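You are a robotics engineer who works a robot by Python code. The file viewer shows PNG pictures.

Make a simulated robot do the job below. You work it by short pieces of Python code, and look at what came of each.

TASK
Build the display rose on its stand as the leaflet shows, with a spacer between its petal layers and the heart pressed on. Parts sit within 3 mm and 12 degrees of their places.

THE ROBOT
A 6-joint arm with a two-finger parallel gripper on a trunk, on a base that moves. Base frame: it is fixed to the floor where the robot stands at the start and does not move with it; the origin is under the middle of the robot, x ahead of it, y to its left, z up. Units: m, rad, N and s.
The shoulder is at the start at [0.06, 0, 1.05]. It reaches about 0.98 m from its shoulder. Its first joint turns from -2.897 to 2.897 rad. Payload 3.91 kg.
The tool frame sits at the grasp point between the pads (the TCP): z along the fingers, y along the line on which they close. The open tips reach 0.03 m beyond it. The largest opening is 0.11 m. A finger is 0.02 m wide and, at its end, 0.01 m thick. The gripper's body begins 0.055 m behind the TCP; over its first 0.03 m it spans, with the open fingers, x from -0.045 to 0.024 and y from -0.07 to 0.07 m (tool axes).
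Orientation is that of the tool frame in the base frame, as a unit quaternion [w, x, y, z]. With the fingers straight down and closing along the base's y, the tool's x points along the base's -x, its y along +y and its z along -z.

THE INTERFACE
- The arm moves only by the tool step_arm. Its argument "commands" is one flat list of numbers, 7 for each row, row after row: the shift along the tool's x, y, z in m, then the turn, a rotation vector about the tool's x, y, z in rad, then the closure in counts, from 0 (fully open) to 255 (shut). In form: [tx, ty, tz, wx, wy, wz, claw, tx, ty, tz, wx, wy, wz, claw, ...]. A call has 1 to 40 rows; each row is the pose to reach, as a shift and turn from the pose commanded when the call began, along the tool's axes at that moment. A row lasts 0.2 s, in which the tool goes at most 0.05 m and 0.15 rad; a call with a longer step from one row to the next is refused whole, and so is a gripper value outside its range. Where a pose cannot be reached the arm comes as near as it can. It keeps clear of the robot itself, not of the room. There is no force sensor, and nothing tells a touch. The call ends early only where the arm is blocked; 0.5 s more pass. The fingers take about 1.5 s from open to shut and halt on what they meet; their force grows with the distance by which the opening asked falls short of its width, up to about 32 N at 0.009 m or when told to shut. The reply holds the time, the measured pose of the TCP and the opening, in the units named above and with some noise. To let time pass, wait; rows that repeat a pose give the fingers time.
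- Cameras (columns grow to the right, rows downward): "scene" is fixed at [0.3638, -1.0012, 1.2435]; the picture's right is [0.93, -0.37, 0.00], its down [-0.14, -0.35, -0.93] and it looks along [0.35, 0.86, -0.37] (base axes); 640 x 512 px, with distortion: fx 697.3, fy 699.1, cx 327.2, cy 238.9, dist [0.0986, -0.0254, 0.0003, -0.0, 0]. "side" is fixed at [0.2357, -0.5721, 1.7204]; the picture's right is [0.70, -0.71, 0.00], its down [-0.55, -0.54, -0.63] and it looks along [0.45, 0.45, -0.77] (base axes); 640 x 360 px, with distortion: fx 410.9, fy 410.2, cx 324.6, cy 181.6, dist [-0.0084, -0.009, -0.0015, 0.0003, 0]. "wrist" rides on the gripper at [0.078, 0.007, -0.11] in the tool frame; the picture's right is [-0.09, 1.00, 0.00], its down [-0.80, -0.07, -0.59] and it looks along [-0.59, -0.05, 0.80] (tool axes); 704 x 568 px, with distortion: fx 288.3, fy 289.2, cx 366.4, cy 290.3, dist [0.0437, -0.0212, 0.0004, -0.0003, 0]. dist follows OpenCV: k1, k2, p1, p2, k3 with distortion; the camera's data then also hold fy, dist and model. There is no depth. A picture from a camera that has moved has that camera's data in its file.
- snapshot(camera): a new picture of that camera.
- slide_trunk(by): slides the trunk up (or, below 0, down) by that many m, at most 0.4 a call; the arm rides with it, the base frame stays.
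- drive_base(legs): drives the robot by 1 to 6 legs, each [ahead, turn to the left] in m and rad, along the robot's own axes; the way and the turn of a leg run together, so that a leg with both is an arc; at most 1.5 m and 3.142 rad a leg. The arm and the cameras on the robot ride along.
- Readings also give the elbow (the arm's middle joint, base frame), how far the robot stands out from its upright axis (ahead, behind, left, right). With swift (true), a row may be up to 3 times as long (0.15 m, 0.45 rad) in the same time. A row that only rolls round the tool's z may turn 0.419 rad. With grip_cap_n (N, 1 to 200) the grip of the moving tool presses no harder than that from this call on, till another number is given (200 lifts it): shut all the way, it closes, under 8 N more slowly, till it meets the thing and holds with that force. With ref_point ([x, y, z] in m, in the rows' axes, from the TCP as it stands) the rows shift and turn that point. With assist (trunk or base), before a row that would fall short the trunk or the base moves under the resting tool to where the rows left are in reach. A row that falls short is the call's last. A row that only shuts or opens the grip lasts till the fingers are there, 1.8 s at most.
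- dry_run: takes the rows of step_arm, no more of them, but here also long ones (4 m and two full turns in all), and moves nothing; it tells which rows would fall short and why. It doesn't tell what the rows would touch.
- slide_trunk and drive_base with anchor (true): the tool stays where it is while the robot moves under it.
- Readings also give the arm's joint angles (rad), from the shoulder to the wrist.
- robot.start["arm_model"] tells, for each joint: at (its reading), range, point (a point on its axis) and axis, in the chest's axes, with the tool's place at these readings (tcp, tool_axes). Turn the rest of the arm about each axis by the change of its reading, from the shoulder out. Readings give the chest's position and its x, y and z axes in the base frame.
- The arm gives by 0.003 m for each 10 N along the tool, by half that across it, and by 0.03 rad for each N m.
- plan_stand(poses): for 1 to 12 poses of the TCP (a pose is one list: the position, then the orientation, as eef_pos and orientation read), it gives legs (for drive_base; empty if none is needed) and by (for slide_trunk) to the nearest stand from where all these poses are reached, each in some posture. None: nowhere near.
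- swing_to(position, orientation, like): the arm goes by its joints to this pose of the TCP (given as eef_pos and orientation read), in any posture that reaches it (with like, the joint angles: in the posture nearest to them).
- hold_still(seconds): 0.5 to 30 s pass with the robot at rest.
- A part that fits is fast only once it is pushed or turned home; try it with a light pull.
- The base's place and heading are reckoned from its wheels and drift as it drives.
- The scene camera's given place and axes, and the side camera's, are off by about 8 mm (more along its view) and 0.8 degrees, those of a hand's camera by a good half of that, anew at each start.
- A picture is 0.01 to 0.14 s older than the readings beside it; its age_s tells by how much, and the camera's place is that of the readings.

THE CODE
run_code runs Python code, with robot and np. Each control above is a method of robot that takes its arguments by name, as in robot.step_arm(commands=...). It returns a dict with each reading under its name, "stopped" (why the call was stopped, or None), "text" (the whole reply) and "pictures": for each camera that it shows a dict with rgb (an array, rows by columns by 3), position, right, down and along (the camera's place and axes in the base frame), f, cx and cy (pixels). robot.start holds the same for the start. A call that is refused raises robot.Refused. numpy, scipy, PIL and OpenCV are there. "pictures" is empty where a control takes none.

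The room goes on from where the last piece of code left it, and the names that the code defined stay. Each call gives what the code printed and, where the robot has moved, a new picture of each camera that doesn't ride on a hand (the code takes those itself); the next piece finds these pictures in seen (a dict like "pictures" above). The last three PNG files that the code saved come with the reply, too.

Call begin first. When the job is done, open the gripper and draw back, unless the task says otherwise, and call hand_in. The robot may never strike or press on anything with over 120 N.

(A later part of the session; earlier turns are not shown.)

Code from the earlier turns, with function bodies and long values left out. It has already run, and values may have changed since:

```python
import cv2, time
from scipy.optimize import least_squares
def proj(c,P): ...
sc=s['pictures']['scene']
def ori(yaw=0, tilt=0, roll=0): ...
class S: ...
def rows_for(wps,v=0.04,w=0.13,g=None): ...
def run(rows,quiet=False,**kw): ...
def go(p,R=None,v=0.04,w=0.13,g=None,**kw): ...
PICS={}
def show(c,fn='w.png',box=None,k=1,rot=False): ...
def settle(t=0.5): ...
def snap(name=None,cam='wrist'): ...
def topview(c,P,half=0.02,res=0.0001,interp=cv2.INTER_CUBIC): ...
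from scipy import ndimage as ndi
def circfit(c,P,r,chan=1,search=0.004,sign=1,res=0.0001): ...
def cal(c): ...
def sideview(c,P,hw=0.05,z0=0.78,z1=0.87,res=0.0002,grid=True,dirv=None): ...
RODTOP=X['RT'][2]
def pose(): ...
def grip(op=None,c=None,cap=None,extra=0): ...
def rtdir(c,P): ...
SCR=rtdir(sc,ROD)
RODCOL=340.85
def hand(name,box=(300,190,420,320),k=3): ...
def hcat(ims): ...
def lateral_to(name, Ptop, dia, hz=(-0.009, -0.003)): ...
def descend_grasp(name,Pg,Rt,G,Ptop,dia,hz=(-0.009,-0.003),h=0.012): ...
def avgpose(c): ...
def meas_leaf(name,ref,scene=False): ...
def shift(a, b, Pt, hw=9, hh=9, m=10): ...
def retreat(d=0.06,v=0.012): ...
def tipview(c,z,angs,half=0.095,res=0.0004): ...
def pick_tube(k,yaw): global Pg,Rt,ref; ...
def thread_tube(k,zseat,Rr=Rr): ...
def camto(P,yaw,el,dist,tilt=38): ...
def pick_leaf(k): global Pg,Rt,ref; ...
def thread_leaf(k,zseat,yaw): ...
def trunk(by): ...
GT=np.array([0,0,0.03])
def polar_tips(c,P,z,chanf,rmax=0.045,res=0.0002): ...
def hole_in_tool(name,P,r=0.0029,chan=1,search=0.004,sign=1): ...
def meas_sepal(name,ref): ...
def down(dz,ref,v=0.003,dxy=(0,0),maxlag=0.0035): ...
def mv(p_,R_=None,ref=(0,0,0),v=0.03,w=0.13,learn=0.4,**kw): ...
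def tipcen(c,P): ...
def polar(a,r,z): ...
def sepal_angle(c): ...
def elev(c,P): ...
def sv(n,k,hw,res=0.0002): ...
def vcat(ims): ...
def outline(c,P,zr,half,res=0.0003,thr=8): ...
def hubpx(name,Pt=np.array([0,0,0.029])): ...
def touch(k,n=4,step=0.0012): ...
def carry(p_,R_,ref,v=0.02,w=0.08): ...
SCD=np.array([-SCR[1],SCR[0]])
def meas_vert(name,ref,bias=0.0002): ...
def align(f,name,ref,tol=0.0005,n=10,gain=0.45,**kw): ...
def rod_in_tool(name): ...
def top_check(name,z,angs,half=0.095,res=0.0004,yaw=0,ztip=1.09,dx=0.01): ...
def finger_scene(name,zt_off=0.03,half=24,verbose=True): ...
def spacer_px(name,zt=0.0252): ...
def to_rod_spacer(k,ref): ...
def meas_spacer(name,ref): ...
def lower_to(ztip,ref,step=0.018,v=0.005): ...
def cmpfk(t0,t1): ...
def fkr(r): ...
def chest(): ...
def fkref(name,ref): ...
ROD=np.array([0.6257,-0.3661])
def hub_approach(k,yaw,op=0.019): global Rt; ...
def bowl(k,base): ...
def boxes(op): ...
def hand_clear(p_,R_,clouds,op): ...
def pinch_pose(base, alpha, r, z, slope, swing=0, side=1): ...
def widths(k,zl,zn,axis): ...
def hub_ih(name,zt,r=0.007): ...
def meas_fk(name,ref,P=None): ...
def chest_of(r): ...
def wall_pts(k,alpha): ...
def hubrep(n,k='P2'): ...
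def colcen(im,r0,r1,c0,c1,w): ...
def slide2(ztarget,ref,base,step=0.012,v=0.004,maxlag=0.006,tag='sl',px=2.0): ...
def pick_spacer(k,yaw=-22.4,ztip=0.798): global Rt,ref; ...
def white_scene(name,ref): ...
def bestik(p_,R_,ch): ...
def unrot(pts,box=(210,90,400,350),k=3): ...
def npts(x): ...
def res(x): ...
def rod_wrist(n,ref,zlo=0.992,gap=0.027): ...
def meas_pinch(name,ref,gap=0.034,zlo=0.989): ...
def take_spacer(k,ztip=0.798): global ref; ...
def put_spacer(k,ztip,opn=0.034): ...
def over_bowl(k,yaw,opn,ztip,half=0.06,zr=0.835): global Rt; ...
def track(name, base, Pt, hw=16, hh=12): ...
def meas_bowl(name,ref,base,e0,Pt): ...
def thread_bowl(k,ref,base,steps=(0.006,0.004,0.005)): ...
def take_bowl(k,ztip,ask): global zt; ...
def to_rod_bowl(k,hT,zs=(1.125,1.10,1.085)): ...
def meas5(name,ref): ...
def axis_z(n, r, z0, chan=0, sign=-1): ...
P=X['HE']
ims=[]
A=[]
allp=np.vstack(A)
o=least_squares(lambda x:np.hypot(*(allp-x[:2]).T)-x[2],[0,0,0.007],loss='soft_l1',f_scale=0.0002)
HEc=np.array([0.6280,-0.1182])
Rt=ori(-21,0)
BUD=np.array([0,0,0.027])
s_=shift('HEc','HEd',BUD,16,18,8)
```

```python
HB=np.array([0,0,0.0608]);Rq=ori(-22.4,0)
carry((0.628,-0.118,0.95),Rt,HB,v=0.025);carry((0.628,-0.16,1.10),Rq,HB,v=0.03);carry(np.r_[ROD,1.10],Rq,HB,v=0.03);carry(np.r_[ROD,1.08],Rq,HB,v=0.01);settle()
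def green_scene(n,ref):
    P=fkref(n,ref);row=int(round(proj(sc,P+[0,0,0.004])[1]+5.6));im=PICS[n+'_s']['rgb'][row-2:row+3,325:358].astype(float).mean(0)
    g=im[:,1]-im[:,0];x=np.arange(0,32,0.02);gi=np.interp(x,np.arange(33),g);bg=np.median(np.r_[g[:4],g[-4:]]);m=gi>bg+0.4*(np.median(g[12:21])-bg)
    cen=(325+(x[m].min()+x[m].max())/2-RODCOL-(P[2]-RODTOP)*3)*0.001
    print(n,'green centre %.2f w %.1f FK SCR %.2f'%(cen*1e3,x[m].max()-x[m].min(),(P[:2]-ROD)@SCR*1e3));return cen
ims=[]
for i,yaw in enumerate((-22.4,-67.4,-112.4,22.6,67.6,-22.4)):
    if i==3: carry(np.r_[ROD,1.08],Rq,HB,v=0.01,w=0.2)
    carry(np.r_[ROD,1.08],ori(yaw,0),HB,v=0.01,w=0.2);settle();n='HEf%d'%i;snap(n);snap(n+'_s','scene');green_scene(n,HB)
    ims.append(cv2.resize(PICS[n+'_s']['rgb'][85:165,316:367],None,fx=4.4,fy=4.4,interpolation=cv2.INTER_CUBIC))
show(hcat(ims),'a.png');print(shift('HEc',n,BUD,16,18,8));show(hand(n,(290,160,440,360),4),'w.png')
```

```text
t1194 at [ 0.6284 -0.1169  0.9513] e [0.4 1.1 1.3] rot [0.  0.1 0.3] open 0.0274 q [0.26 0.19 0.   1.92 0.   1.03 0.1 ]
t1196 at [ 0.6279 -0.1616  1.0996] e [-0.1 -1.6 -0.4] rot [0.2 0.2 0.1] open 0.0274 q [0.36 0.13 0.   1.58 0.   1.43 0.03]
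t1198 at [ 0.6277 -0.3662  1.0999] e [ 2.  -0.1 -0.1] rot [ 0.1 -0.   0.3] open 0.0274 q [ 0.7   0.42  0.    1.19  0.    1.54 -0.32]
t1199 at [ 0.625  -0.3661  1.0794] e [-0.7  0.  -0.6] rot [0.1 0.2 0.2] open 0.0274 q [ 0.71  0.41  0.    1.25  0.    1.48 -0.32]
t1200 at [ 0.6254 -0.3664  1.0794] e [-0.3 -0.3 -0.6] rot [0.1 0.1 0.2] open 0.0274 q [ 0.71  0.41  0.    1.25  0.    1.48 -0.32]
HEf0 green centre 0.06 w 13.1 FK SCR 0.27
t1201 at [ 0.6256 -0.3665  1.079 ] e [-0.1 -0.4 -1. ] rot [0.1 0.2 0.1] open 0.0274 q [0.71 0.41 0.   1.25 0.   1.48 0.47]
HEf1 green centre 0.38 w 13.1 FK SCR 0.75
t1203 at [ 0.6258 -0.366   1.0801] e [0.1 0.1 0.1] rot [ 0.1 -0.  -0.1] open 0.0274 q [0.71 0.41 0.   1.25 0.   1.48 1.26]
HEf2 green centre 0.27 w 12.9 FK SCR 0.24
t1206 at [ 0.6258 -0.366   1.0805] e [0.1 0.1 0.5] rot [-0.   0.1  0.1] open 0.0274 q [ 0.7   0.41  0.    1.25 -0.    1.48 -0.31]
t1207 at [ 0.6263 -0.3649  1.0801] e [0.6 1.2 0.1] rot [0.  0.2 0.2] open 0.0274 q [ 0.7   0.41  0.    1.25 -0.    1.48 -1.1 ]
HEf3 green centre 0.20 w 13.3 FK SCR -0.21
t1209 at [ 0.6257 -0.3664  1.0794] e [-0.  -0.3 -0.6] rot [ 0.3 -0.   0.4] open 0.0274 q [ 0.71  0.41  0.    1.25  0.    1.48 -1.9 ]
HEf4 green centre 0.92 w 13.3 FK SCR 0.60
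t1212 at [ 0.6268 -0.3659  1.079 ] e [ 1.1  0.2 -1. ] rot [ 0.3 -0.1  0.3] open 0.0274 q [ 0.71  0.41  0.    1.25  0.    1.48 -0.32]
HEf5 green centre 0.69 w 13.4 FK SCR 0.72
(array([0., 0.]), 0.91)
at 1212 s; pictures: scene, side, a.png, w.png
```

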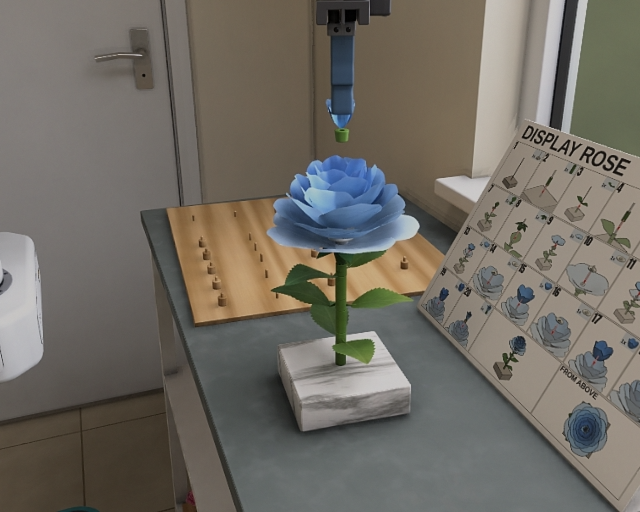

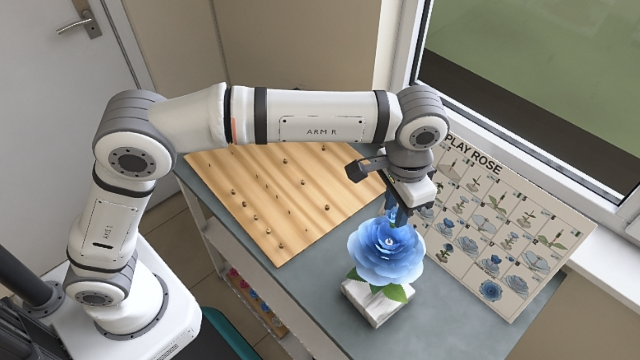

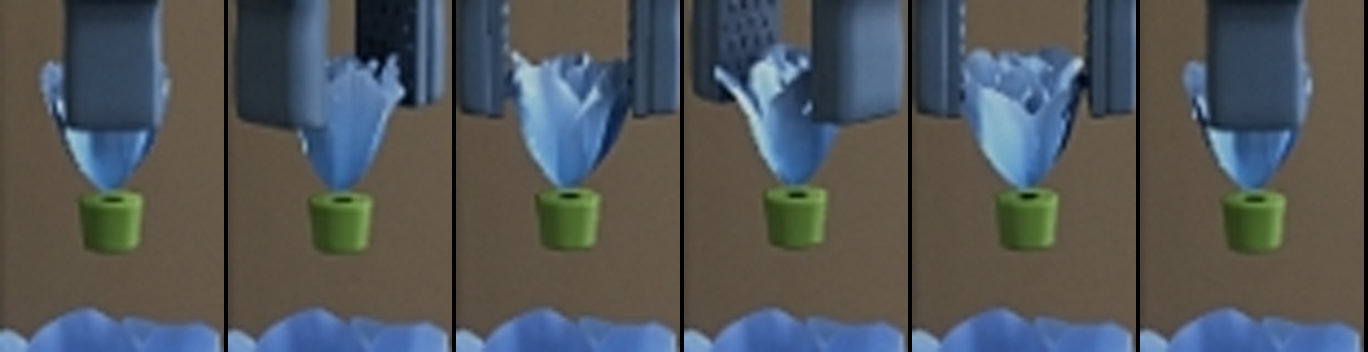

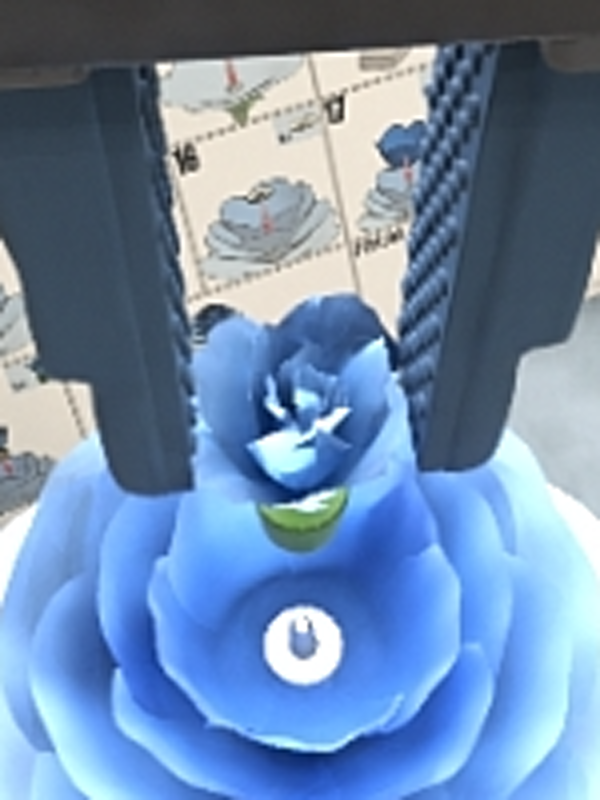

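```python
HB=np.array([0.0003,-0.0001,0.0608])
for n in('HEf0','HEf5'):
    fs,F=finger_scene(n,0.03);print('  green-finger',(green_scene(n,HB)-fs)*1e3)
def wrist_lat(n,ref):
    c=cal(n);Pb=c['tp']+c['tR']@ref;rt=rtdir(c,Pb);Q,s_=circfit(c,np.r_[ROD,1.0228],0.007,chan=0,sign=-1,res=0.00005,search=0.003)
    return (Pb[:2]-Q[:2])@rt,s_,rt
def measH(name,ref):
    snap(name);snap(name+'_s','scene');fs,F=finger_scene(name,0.03);Fr=fkref(name,ref)[:2]-ROD;l,s_,rt=wrist_lat(name,ref)
    e=SCR*(0.6*(fs-0.0006)+0.4*Fr@SCR)+SCD*(Fr@SCD+0.0002);print('  FKd %.2f wrist %.2f (%.0f) e'%(Fr@SCD*1e3,l*(rt@SCD)*1e3,s_),(e*1e3).round(2),'z %.4f'%fkref(name,ref)[2]);return e
for z in(1.06,1.048):
    carry(np.r_[ROD,z],Rq,HB,v=0.006);settle();measH('HEg%d'%(z*1000),HB)
show(hcat([sideview(cal(n),np.r_[ROD,RODTOP],0.02,0.995,1.075,0.00012) for n in('HEg1060','HEg1048')]),'w.png')
```

```text
w 22.4 centre 0.63 mm; readings 0.34 mm [ 0.2 -0.5]HEf0 green centre 0.06 w 13.1 FK SCR -0.03
  green-finger -0.5717403730816998
w 22.5 centre 1.24 mm; readings 0.70 mm [ 0.5 -0.6]HEf5 green centre 0.69 w 13.4 FK SCR 0.42
  green-finger -0.55309845151379
t1213 at [ 0.6247 -0.3658  1.0599] e [-1.   0.3 -0.1] rot [ 0.3 -0.1  0.4] open 0.0274 q [ 0.71  0.41  0.    1.31  0.    1.43 -0.32]
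w 22.6 centre 0.08 mm; readings -0.43 mm [-0.4  0.1]  FKd 0.12 wrist 0.79 (97) e [-0.41  0.51] z 1.0608
t1214 at [ 0.6261 -0.3655  1.0478] e [ 0.4  0.6 -0.2] rot [ 0.3 -0.1  0.4] open 0.0274 q [ 0.71  0.41  0.    1.33  0.    1.4  -0.32]
w 22.4 centre 1.12 mm; readings 0.14 mm [0.2 0.2]  FKd 0.45 wrist 0.79 (98) e [0.47 0.5 ] z 1.0483
at 1215 s; pictures: scene, side, w.png
```

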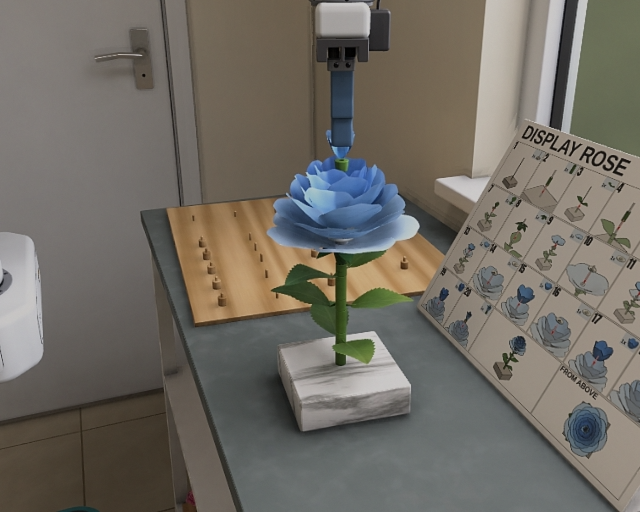

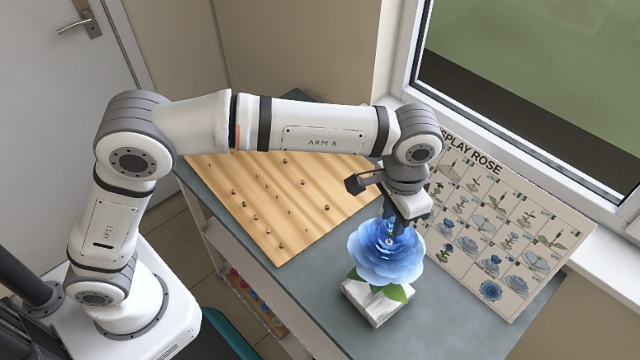

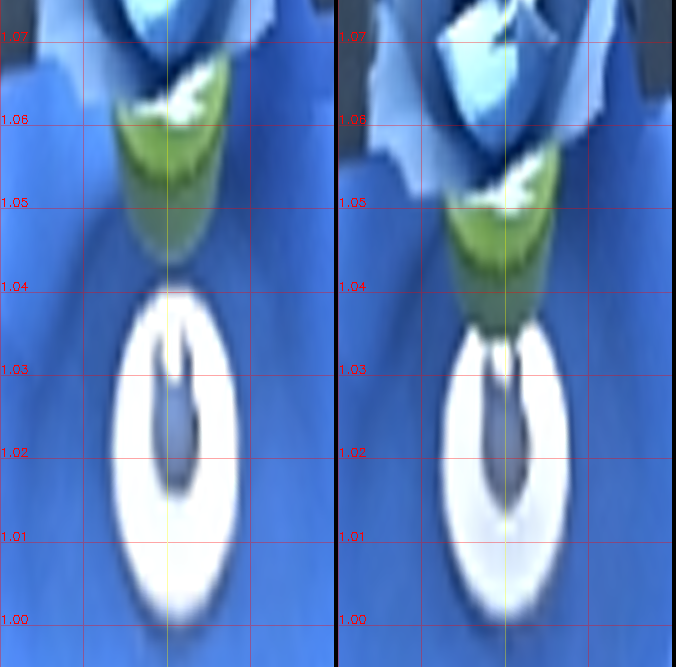

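```python
carry(np.r_[ROD,1.0365],Rq,HB,v=0.004);settle()
ok=align(measH,'HEh',HB,tol=0.00045);print(ok)
assert ok
ims=[hand('HEh',(315,180,415,320),3.2)];im2=[]
lag0=(pose()[0]-S.p)[2]
for i,dz in enumerate((0.004,0.002,0.002)):
    down(dz,HB,v=0.002,maxlag=0.006);settle();n='HEi%d'%i;snap(n);snap(n+'_s','scene');s_=shift('HEh',n,BUD,16,18,8);print(s_,fkref(n,HB))
    ims.append(hand(n,(315,180,415,320),3.2))
    if abs(s_[0]).max()>1.2: break
show(hcat(ims),'w.png')
show(hcat([cv2.resize(PICS[n+'_s']['rgb'][125:200,305:380],None,fx=7,fy=7,interpolation=cv2.INTER_CUBIC) for n in('HEh',n)]),'a.png')
```

```text
t1216 at [ 0.6262 -0.3671  1.0379] e [ 0.5 -1.   1.4] rot [ 0.2 -0.2  0.4] open 0.0274 q [ 0.71  0.42  0.    1.35  0.    1.37 -0.32]
w 22.2 centre 1.76 mm; readings 1.26 mm [ 0.8 -1.4]  FKd -0.80 wrist -0.13 (66) e [ 0.79 -0.98] z 1.0372
w 22.4 centre 1.15 mm; readings 0.47 mm [ 0.2 -0.7]  FKd -0.35 wrist 0.04 (71) e [ 0.33 -0.29] z 1.0366
True
t1219 ref-rod [-0.  -0.6 -1.3] z 1.0320 fk-cmd [-1.3 -1.2  1.7] [ 0.3 -0.1  0.4] open 0.0274
(array([0., 0.]), 1.0) [ 0.6259 -0.3666  1.0332]
t1220 ref-rod [ 0.1 -0.7 -2.3] z 1.0310 fk-cmd [-1.3 -1.2  2.7] [ 0.3 -0.1  0.4] open 0.0274
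(array([0., 0.]), 0.99) [ 0.6259 -0.3667  1.0312]
t1221 ref-rod [ 0.2 -0.7 -3.2] z 1.0301 fk-cmd [-1.4 -1.1  3.8] [ 0.1 -0.3  0.4] open 0.0274
(array([0., 0.]), 0.99) [ 0.626  -0.3666  1.0304]
at 1222 s; pictures: scene, side, w.png, a.png
```

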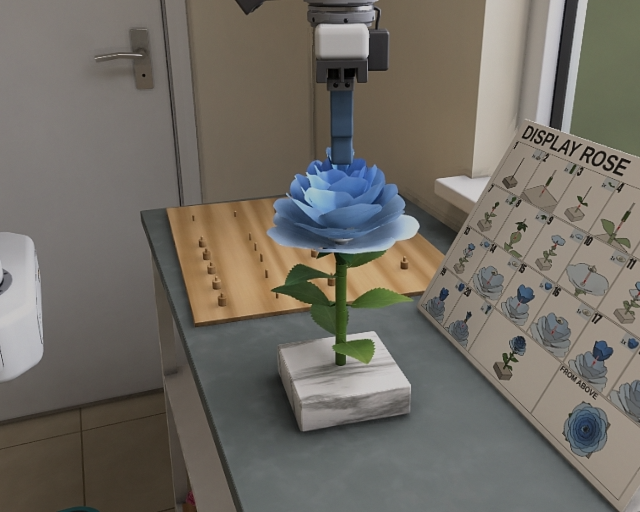

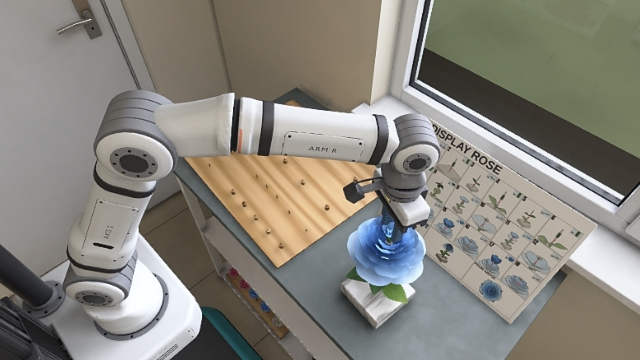

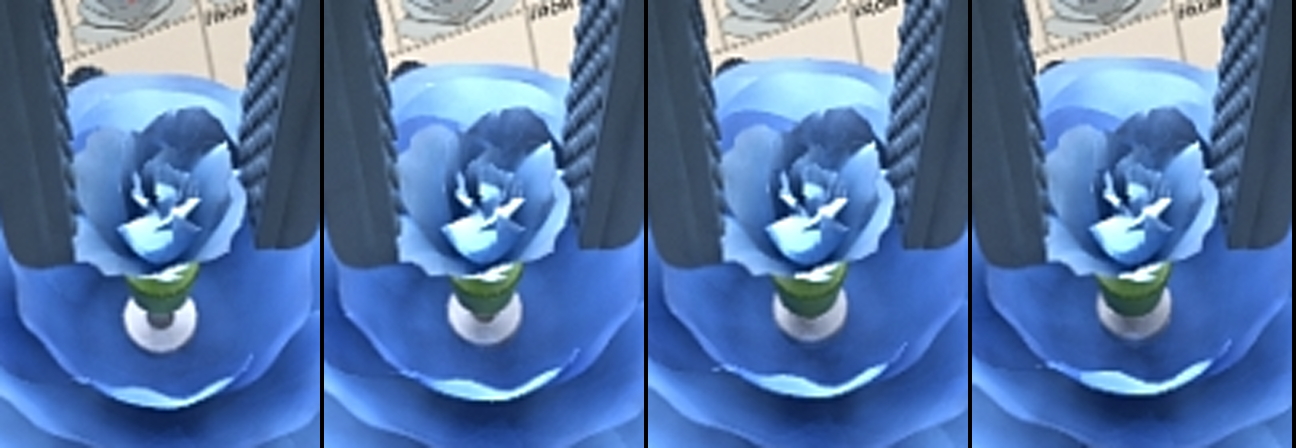

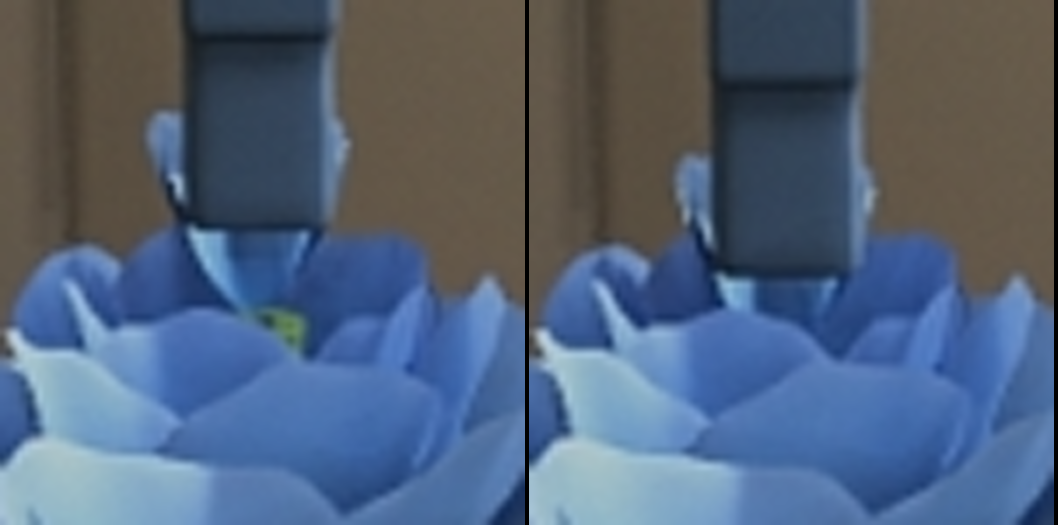

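```python
run([(S.p,S.R,S.g)]*2,quiet=True,grip_cap_n=20);settle();print(S.last['opening']);snap('HEj');print(shift('HEh','HEj',BUD,16,18,8))
def press_step(n,dz,base='HEj'):
    p1=S.p-[0,0,dz];run(rows_for([(p1,None)],0.002)+[(p1,S.R,S.g)],quiet=True);settle();snap(n);snap(n+'_s','scene')
    P=fkref(n,HB);lag=fkref(n,np.zeros(3))-S.p;s_=shift(base,n,BUD,16,18,8)
    print(n,'hub bottom',P.round(4),'lag',(lag*1e3).round(1),'slip',s_,'open',S.last['opening']);return P,lag,s_[0]
ims=[]
for i in range(3):
    P,lag,sl=press_step('HEk%d'%i,0.002);ims.append(hand('HEk%d'%i,(315,180,415,320),4))
    if abs(sl).max()>1.5 or lag[2]>0.008: break
show(hcat(ims),'w.png')
show(hcat([cv2.resize(PICS[n+'_s']['rgb'][125:200,305:380],None,fx=7,fy=7,interpolation=cv2.INTER_CUBIC) for n in('HEi2','HEk%d'%i)]),'a.png')
```

```text
0.0267
(array([0., 0.]), 0.99)
HEk0 hub bottom [ 0.6258 -0.3662  1.0287] lag [-1.1 -0.6  4.4] slip (array([0., 0.]), 1.0) open 0.0267
HEk1 hub bottom [ 0.6258 -0.3667  1.0283] lag [-1.4 -1.   6.1] slip (array([0., 0.]), 1.0) open 0.0267
HEk2 hub bottom [ 0.6259 -0.3667  1.0275] lag [-1.4 -1.   7.2] slip (array([0., 0.]), 0.99) open 0.0267
at 1226 s; pictures: scene, side, w.png, a.png
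```

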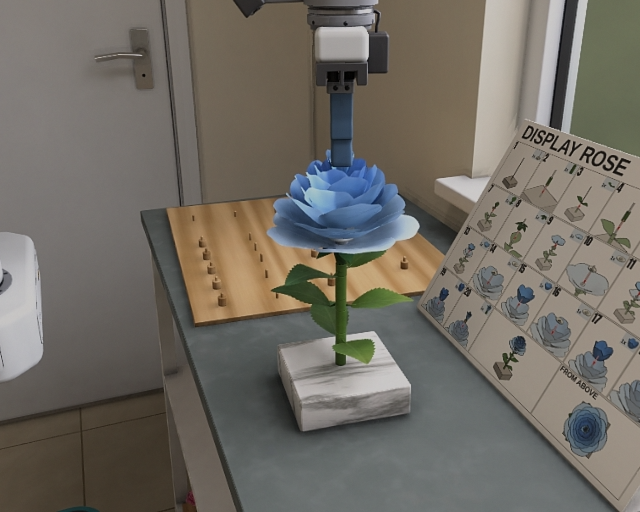

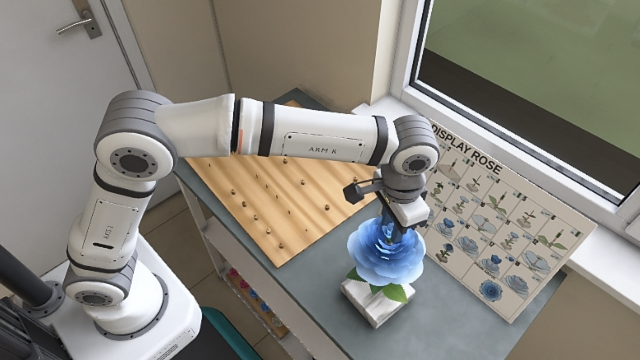

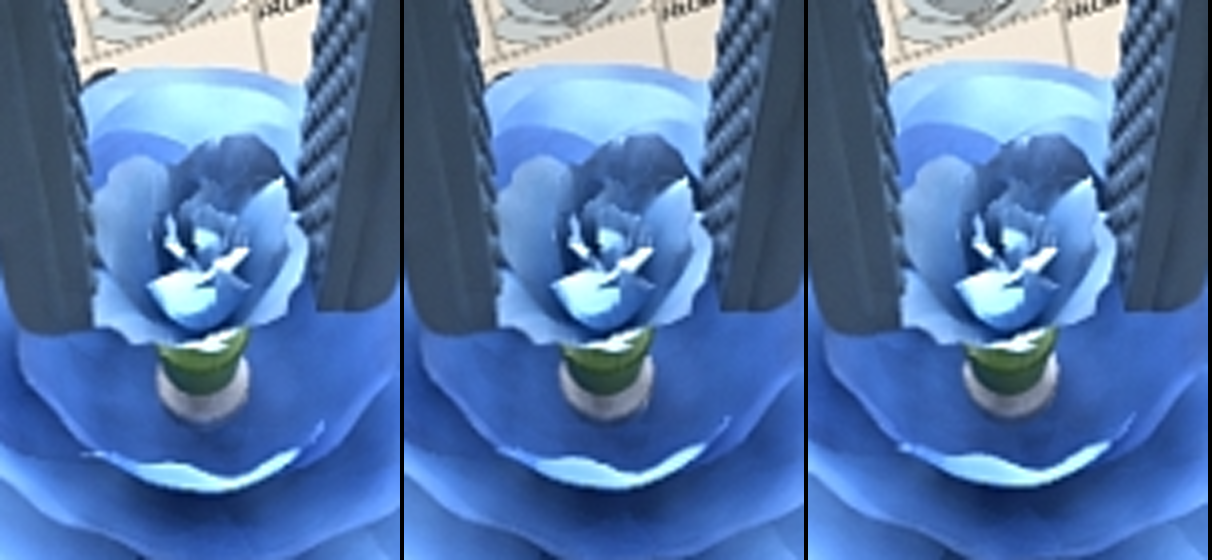

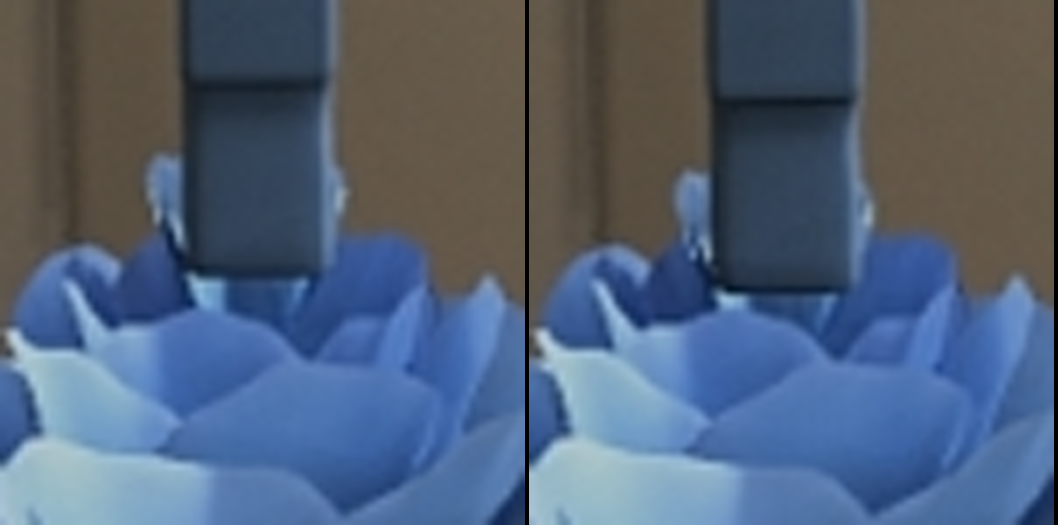

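```python
run([(S.p,S.R,S.g)]*2,quiet=True,grip_cap_n=27)
ims=[]
for i in range(3,6):
    P,lag,sl=press_step('HEk%d'%i,0.002);ims.append(hand('HEk%d'%i,(315,180,415,320),4))
    if abs(sl).max()>1.5 or lag[2]>0.0125 or P[2]<1.0235: break
show(hcat(ims),'w.png')
show(hcat([cv2.resize(PICS[n+'_s']['rgb'][125:200,305:380],None,fx=7,fy=7,interpolation=cv2.INTER_CUBIC) for n in('HEk2','HEk%d'%i)]),'a.png')
```

```text
HEk3 hub bottom [ 0.626  -0.3662  1.0252] lag [-1.  -0.5  6.9] slip (array([0., 0.]), 1.0) open 0.0266
HEk4 hub bottom [ 0.6263 -0.3666  1.0252] lag [-0.8 -0.8  8.9] slip (array([0., 0.]), 1.0) open 0.0266
HEk5 hub bottom [ 0.626  -0.3665  1.0245] lag [-1.1 -0.7 10.2] slip (array([0., 0.]), 1.0) open 0.0266
at 1230 s; pictures: scene, side, w.png, a.png
```

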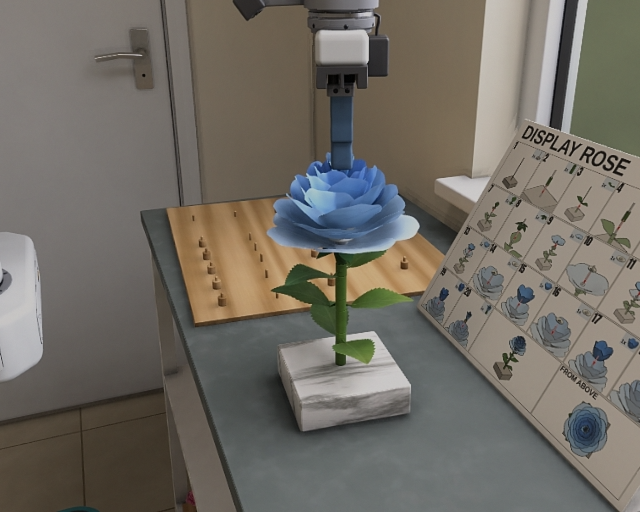

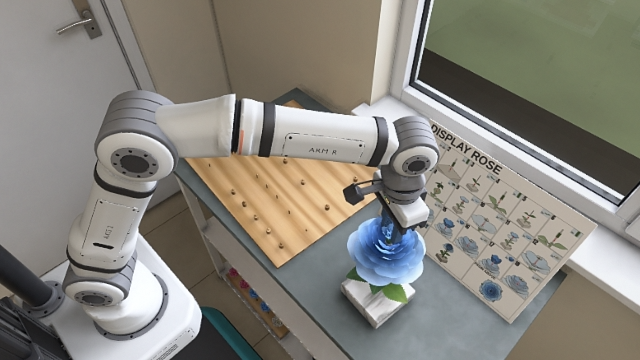

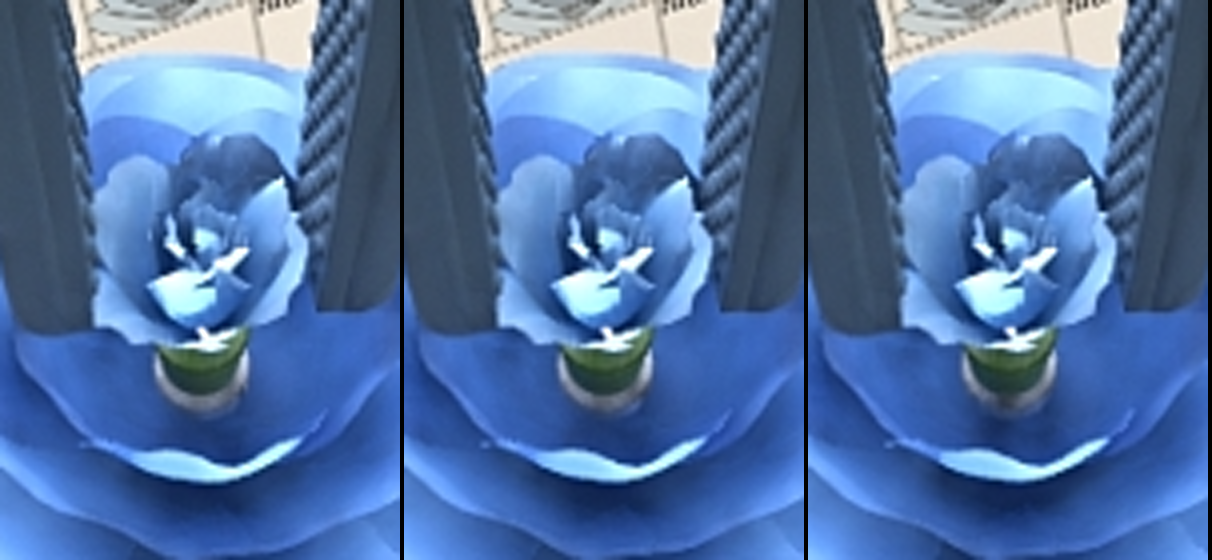

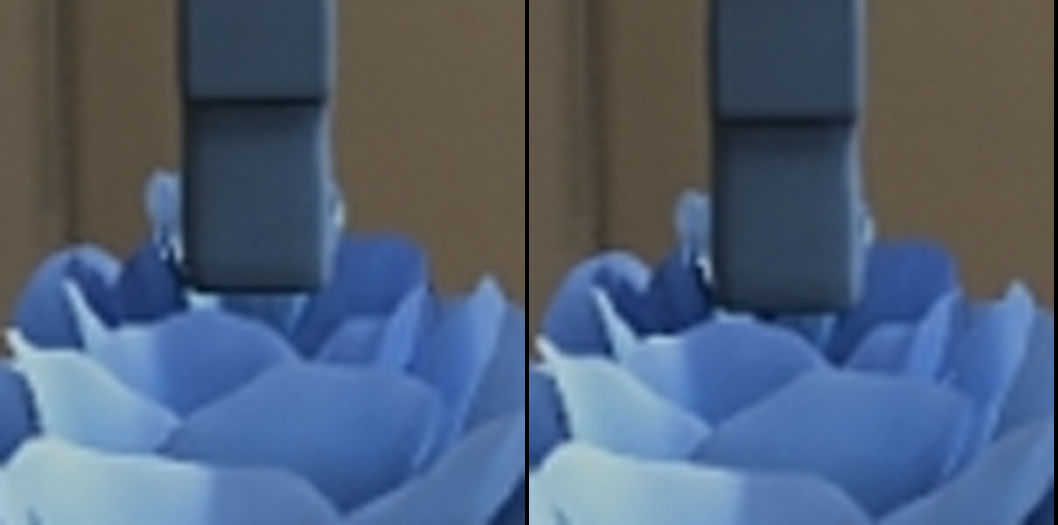

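```python
def sshift(a,b,box,m=4):
    x0,y0,x1,y1=box
    def prep(n,e): return cv2.resize(PICS[n+'_s']['rgb'][y0-e:y1+e,x0-e:x1+e].astype(np.float32),None,fx=8,fy=8,interpolation=cv2.INTER_CUBIC)
    r=cv2.matchTemplate(prep(b,m),prep(a,0),cv2.TM_CCOEFF_NORMED);j,i=np.unravel_index(r.argmax(),r.shape);return (float(i/8-m),float(j/8-m))
BOX={'P6':(352,152,370,168),'P5':(302,168,322,184),'P4':(295,186,350,200),'P3':(320,202,385,214),'P2':(268,195,290,215),'P1':(395,210,425,240),'leaf3':(345,250,385,268),'leaf':(350,285,415,312),'stand':(275,338,320,430),'finger':(328,100,356,125)}
for n in ['HEi2']+['HEk%d'%i for i in range(6)]:
    print(n,' '.join('%s %.1f,%.1f'%(k,*sshift('HEh',n,b,14 if k=='finger' else 4)) for k,b in BOX.items()))
show(hcat([sideview(cal(n),np.r_[ROD,RODTOP],0.012,0.995,1.045,0.00009) for n in('HEh','HEk0','HEk2','HEk3','HEk5')]),'w.png')
```

```text
HEi2 P6 0.6,0.1 P5 0.0,0.0 P4 0.0,0.0 P3 0.0,0.0 P2 0.0,0.0 P1 0.0,0.0 leaf3 0.0,0.0 leaf 0.0,0.0 stand 0.0,0.0 finger -0.2,7.0
HEk0 P6 0.5,0.1 P5 0.0,0.0 P4 0.0,0.0 P3 0.0,0.0 P2 0.0,0.0 P1 0.0,0.0 leaf3 0.0,0.0 leaf 0.0,0.0 stand 0.0,0.0 finger 0.0,7.6
HEk1 P6 0.5,0.1 P5 0.0,0.0 P4 0.0,0.0 P3 0.0,0.0 P2 0.0,0.0 P1 0.0,0.0 leaf3 0.0,0.0 leaf 0.0,0.0 stand 0.0,0.0 finger -0.4,8.6
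HEk2 P6 0.6,0.1 P5 0.0,0.0 P4 0.0,0.0 P3 0.0,0.0 P2 0.0,0.0 P1 0.0,0.0 leaf3 0.0,0.0 leaf 0.0,0.0 stand 0.0,0.0 finger -0.5,9.2
HEk3 P6 0.5,0.4 P5 0.1,0.4 P4 0.2,0.2 P3 0.1,0.2 P2 0.0,0.0 P1 0.0,0.0 leaf3 0.0,0.0 leaf 0.0,0.0 stand 0.0,0.0 finger -0.2,11.9
HEk4 P6 0.6,0.6 P5 0.0,0.8 P4 0.2,0.6 P3 0.1,0.4 P2 0.0,0.1 P1 0.0,0.0 leaf3 0.0,0.0 leaf 0.0,0.0 stand 0.0,0.0 finger -0.2,11.9
HEk5 P6 0.6,0.9 P5 0.0,1.0 P4 0.2,0.8 P3 0.1,0.4 P2 0.0,0.4 P1 0.0,0.0 leaf3 0.1,0.0 leaf 0.0,0.0 stand 0.0,0.0 finger -0.4,12.1
at 1230 s; pictures: w.png
```

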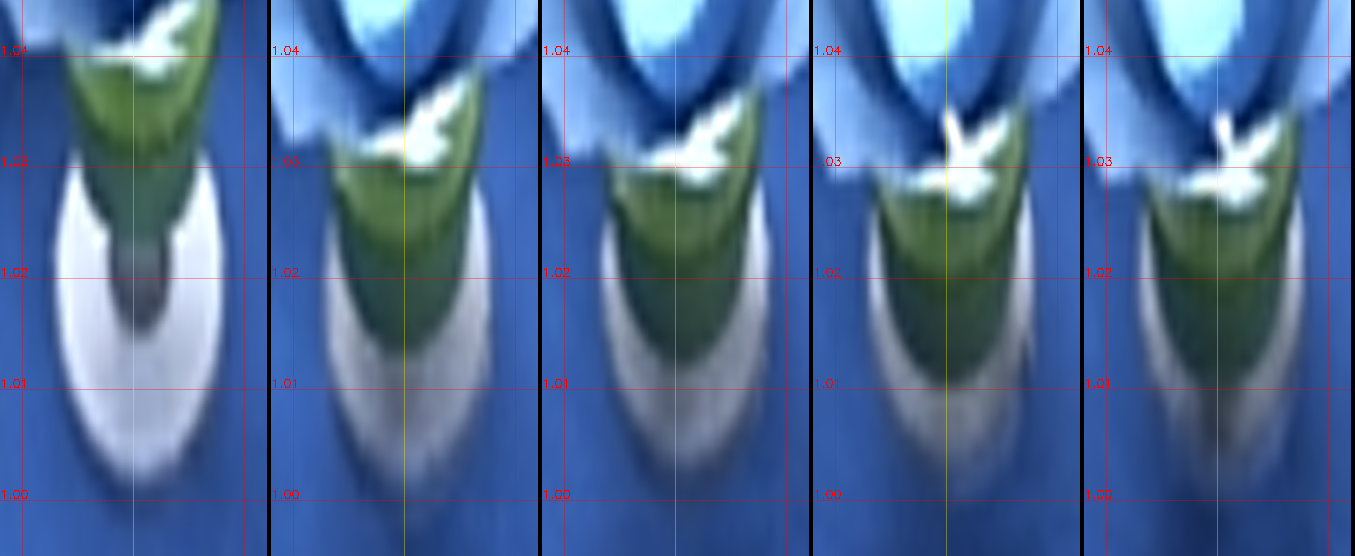

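```python
def rep(n): print('   ',' '.join('%s %.1f,%.1f'%(k,*sshift('HEh',n,b,16 if k=='finger' else 4)) for k,b in BOX.items() if k in('P6','P5','P4','P3','P2','P1','stand','finger')))
for i in range(3):
    press_step('HEl%d'%i,-0.0026);rep('HEl%d'%i)
show(hcat([sideview(cal(n),np.r_[ROD,RODTOP],0.012,0.995,1.045,0.00009) for n in('HEk5','HEl0','HEl1','HEl2')]),'w.png')
```

```text
HEl0 hub bottom [ 0.626  -0.3665  1.0249] lag [-1.  -0.8  8.1] slip (array([0., 0.]), 0.99) open 0.0266
    P6 0.8,0.8 P5 0.0,1.0 P4 0.1,0.9 P3 0.0,0.5 P2 -0.1,0.4 P1 0.0,0.0 stand 0.0,0.0 finger -0.2,12.5
HEl1 hub bottom [ 0.6262 -0.3662  1.026 ] lag [-0.9 -0.2  6.6] slip (array([0., 0.]), 0.99) open 0.0266
    P6 0.6,0.8 P5 0.0,1.0 P4 0.1,0.9 P3 0.0,0.5 P2 -0.1,0.4 P1 0.0,0.0 stand 0.0,0.0 finger -0.4,12.1
HEl2 hub bottom [ 0.626  -0.3661  1.0258] lag [-1.1 -0.4  3.7] slip (array([0., 0.]), 0.99) open 0.0266
    P6 0.8,0.8 P5 0.0,1.1 P4 0.1,0.9 P3 0.0,0.5 P2 -0.1,0.4 P1 0.0,0.0 stand 0.0,0.0 finger -0.2,12.6
at 1233 s; pictures: scene, side, w.png
```

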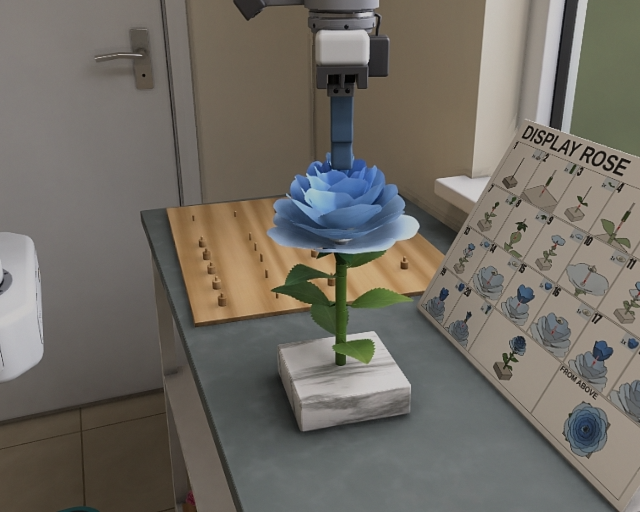

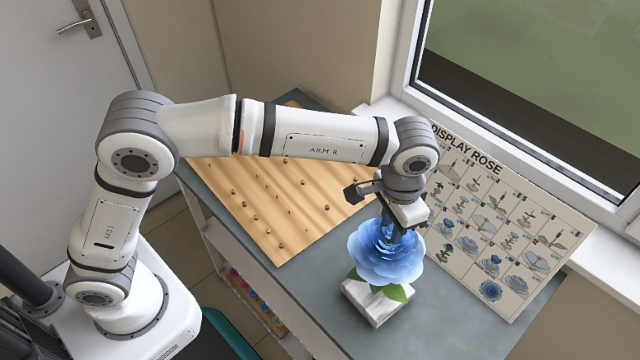

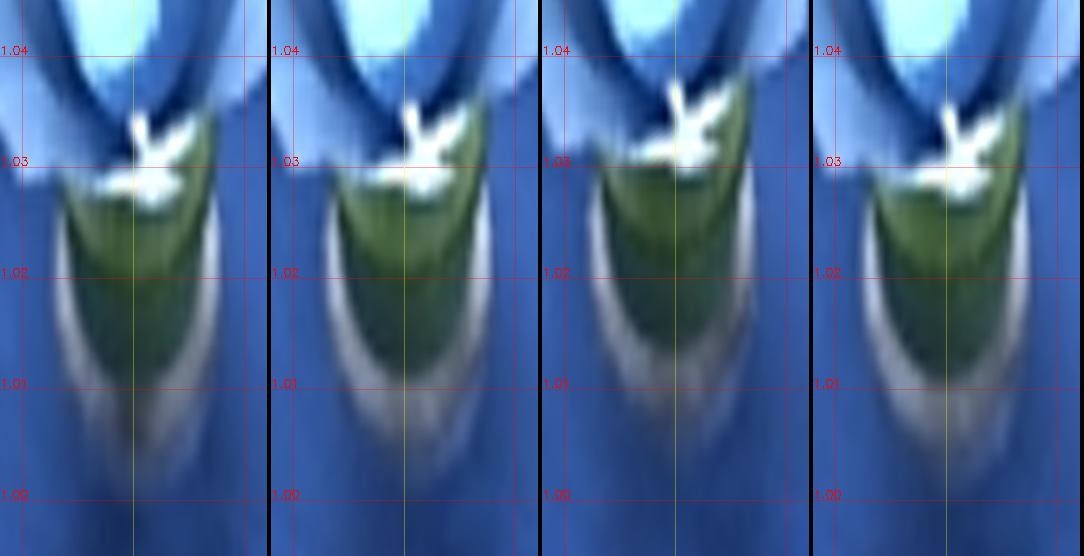

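```python
for i,dz in enumerate((-0.0016,-0.0014)):
    press_step('HEm%d'%i,dz);rep('HEm%d'%i)
press_step('HEm2',0.0016);rep('HEm2')
```

```text
HEm0 hub bottom [ 0.6256 -0.3662  1.0261] lag [-1.2 -0.8  2.5] slip (array([0., 0.]), 0.99) open 0.0266
    P6 0.8,0.5 P5 0.0,0.6 P4 0.0,0.8 P3 -0.1,0.4 P2 -0.2,0.2 P1 -0.1,-0.1 stand 0.0,0.0 finger 0.1,12.0
HEm1 hub bottom [ 0.6255 -0.3663  1.0273] lag [-1.1 -0.9  2.2] slip (array([0., 0.]), 0.99) open 0.0266
    P6 0.9,0.1 P5 0.0,0.1 P4 -0.2,0.4 P3 -0.1,0.2 P2 -0.2,0.2 P1 -0.1,-0.1 stand 0.0,0.0 finger 0.2,11.2
HEm2 hub bottom [ 0.6258 -0.3662  1.0275] lag [-1.2 -0.5  4. ] slip (array([0., 0.]), 0.99) open 0.0266
    P6 0.8,0.1 P5 0.0,0.1 P4 -0.1,0.2 P3 0.0,0.1 P2 -0.2,0.1 P1 0.0,0.0 stand 0.0,0.0 finger -0.1,11.2
at 1236 s; pictures: scene, side
```

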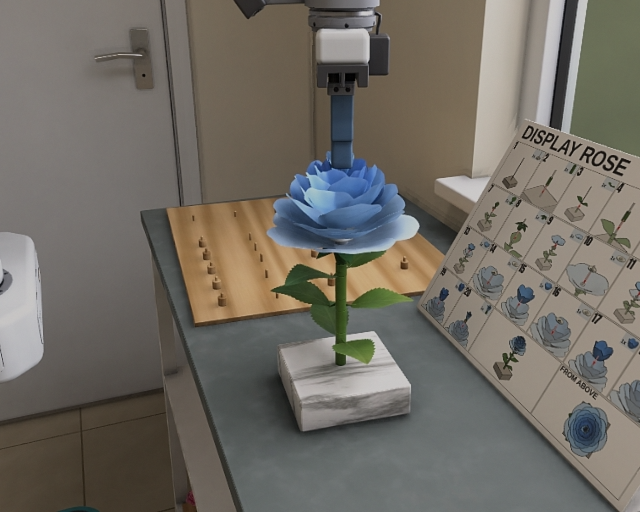

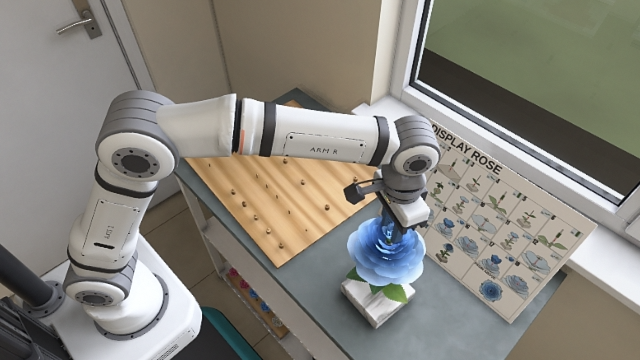

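```python
grip(0.033,extra=2);settle();snap('HEn0');snap('HEn0_s','scene');rep('HEn0');print(fkref('HEn0',GT),(fkref('HEn0',np.zeros(3))-S.p)*1e3)
go(S.p+[0,0,0.008],v=0.003,quiet=True);grip(0.04,extra=1);go(S.p+[0,0,0.022],v=0.008,quiet=True);settle();snap('HEn1');snap('HEn1_s','scene');rep('HEn1')
show(hcat([cv2.resize(PICS[n+'_s']['rgb'][125:200,305:380],None,fx=6,fy=6,interpolation=cv2.INTER_CUBIC) for n in('HEm2','HEn0','HEn1')]),'a.png')
show(hcat([hand('HEn1',(300,140,440,300),4),sideview(cal('HEn1'),np.r_[ROD,RODTOP],0.016,0.995,1.06,0.0001)]),'w.png')
```

```text
grip 178 opening 0.033
    P6 0.5,0.0 P5 0.0,0.0 P4 0.0,0.0 P3 0.0,0.0 P2 0.0,0.0 P1 0.0,0.0 stand 0.0,0.0 finger -0.1,11.0
[ 0.626  -0.3666  1.0584] [-1.2701 -0.8583  4.1786]
grip 162 opening 0.0399
    P6 0.4,0.0 P5 0.1,0.0 P4 0.0,0.0 P3 0.0,0.0 P2 0.0,0.0 P1 0.0,0.0 stand 0.0,0.0 finger 0.0,-16.0
at 1241 s; pictures: scene, side, a.png, w.png
```

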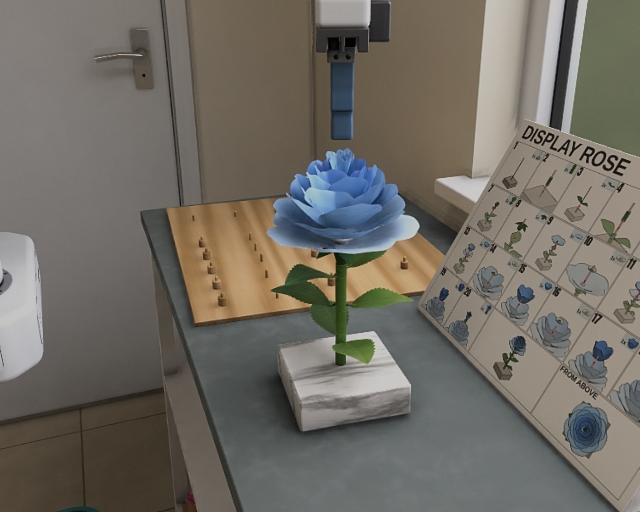

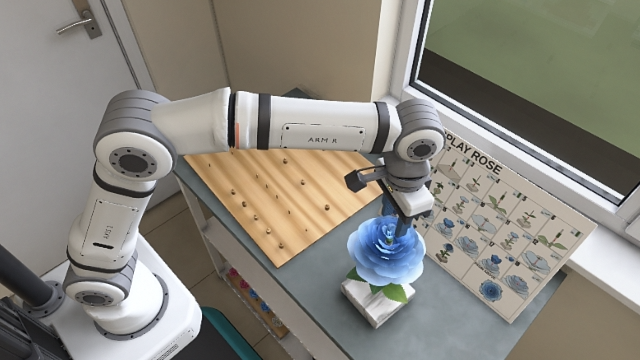

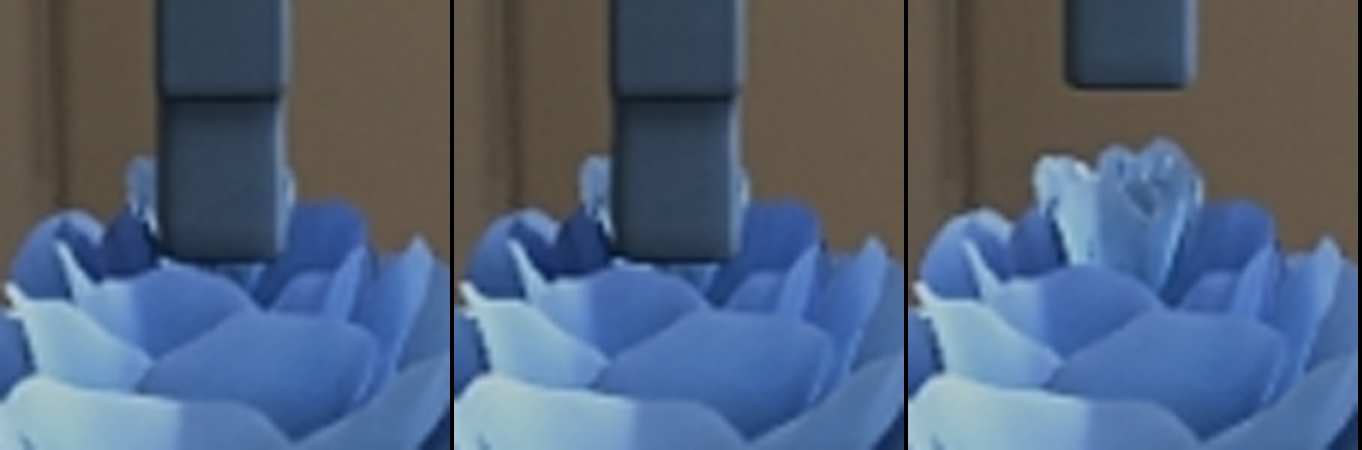

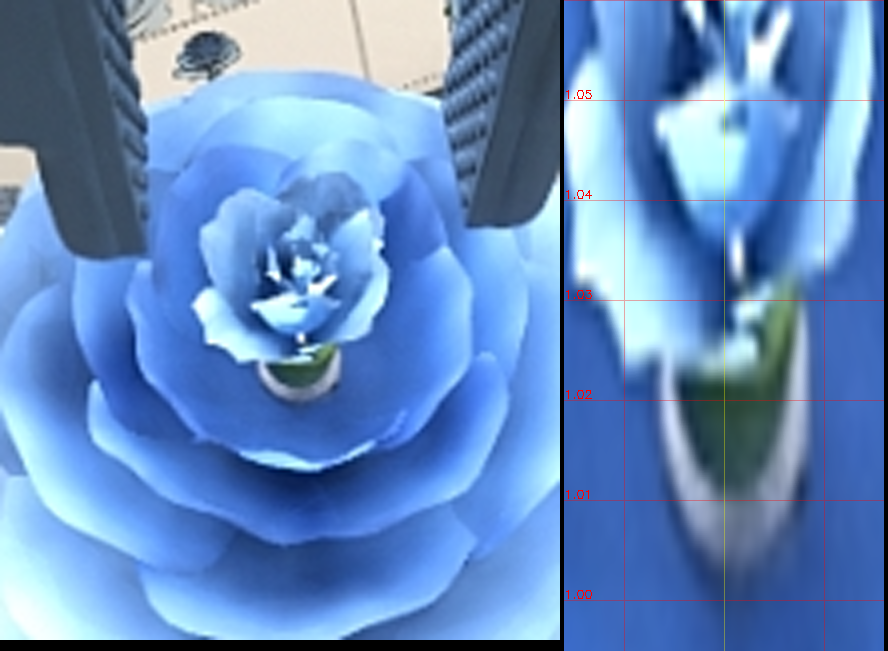

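```python
mv(np.r_[ROD+[0.0003,-0.0003],1.074],Rq,GT,v=0.005);settle()
print(align(lambda n,r:meas_fk(n,r,ROD+[0.0003,-0.0003]),'HEo',GT,tol=0.0006,n=5))
down(pose()[0][2]-0.03-1.0615,GT,v=0.004,maxlag=0.007);settle();snap('HEp0');snap('HEp0_s','scene');print(fkref('HEp0',GT))
grip(0.014,cap=10,extra=3);run([(S.p,S.R,S.g)]*2,quiet=True,grip_cap_n=27);settle();snap('HEp');snap('HEp_s','scene');print(S.last['opening'],fkref('HEp',GT),(fkref('HEp',np.zeros(3))-S.p)*1e3)
BOX['finger']=(328,112,356,135);BOX['bud']=(324,148,331,162)
def rep(n,base='HEp'): print('   ',' '.join('%s %.1f,%.1f'%(k,*sshift(base,n,b,7 if k in('finger','bud') else 4)) for k,b in BOX.items() if k in('P6','P5','P4','P3','P2','P1','stand','finger','bud')))
rep('HEp0')
show(hcat([cv2.resize(PICS[n+'_s']['rgb'][125:200,305:380],None,fx=7,fy=7,interpolation=cv2.INTER_CUBIC) for n in('HEp0','HEp')]),'a.png')
show(hcat([hand(n,(300,160,430,320),4) for n in('HEp0','HEp')]),'w.png')
```

```text
t1242 at [ 0.6259 -0.3674  1.0756] e [-0.1 -1.   1.6] rot [0.2 0.  0. ] open 0.0399 q [ 0.71  0.42  0.    1.34  0.    1.39 -0.32]
   e [ 0.38 -1.14]
   e [0.32 0.22]
True
t1246 ref-rod [ 0.3  0.1 28.6] z 1.0619 fk-cmd [-1.2 -0.5  3.9] [0.3 0.  0.1] open 0.0399
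[ 0.6261 -0.3659  1.0615]
grip 223 opening 0.0275
0.0269 [ 0.626  -0.3659  1.062 ] [-1.1836 -0.417   3.9947]
    P6 0.0,0.1 P5 0.0,0.0 P4 0.0,0.0 P3 0.0,0.0 P2 0.0,0.0 P1 0.0,0.0 stand 0.0,0.0 finger 0.2,1.5 bud 0.0,-0.1
at 1249 s; pictures: scene, side, a.png, w.png
```

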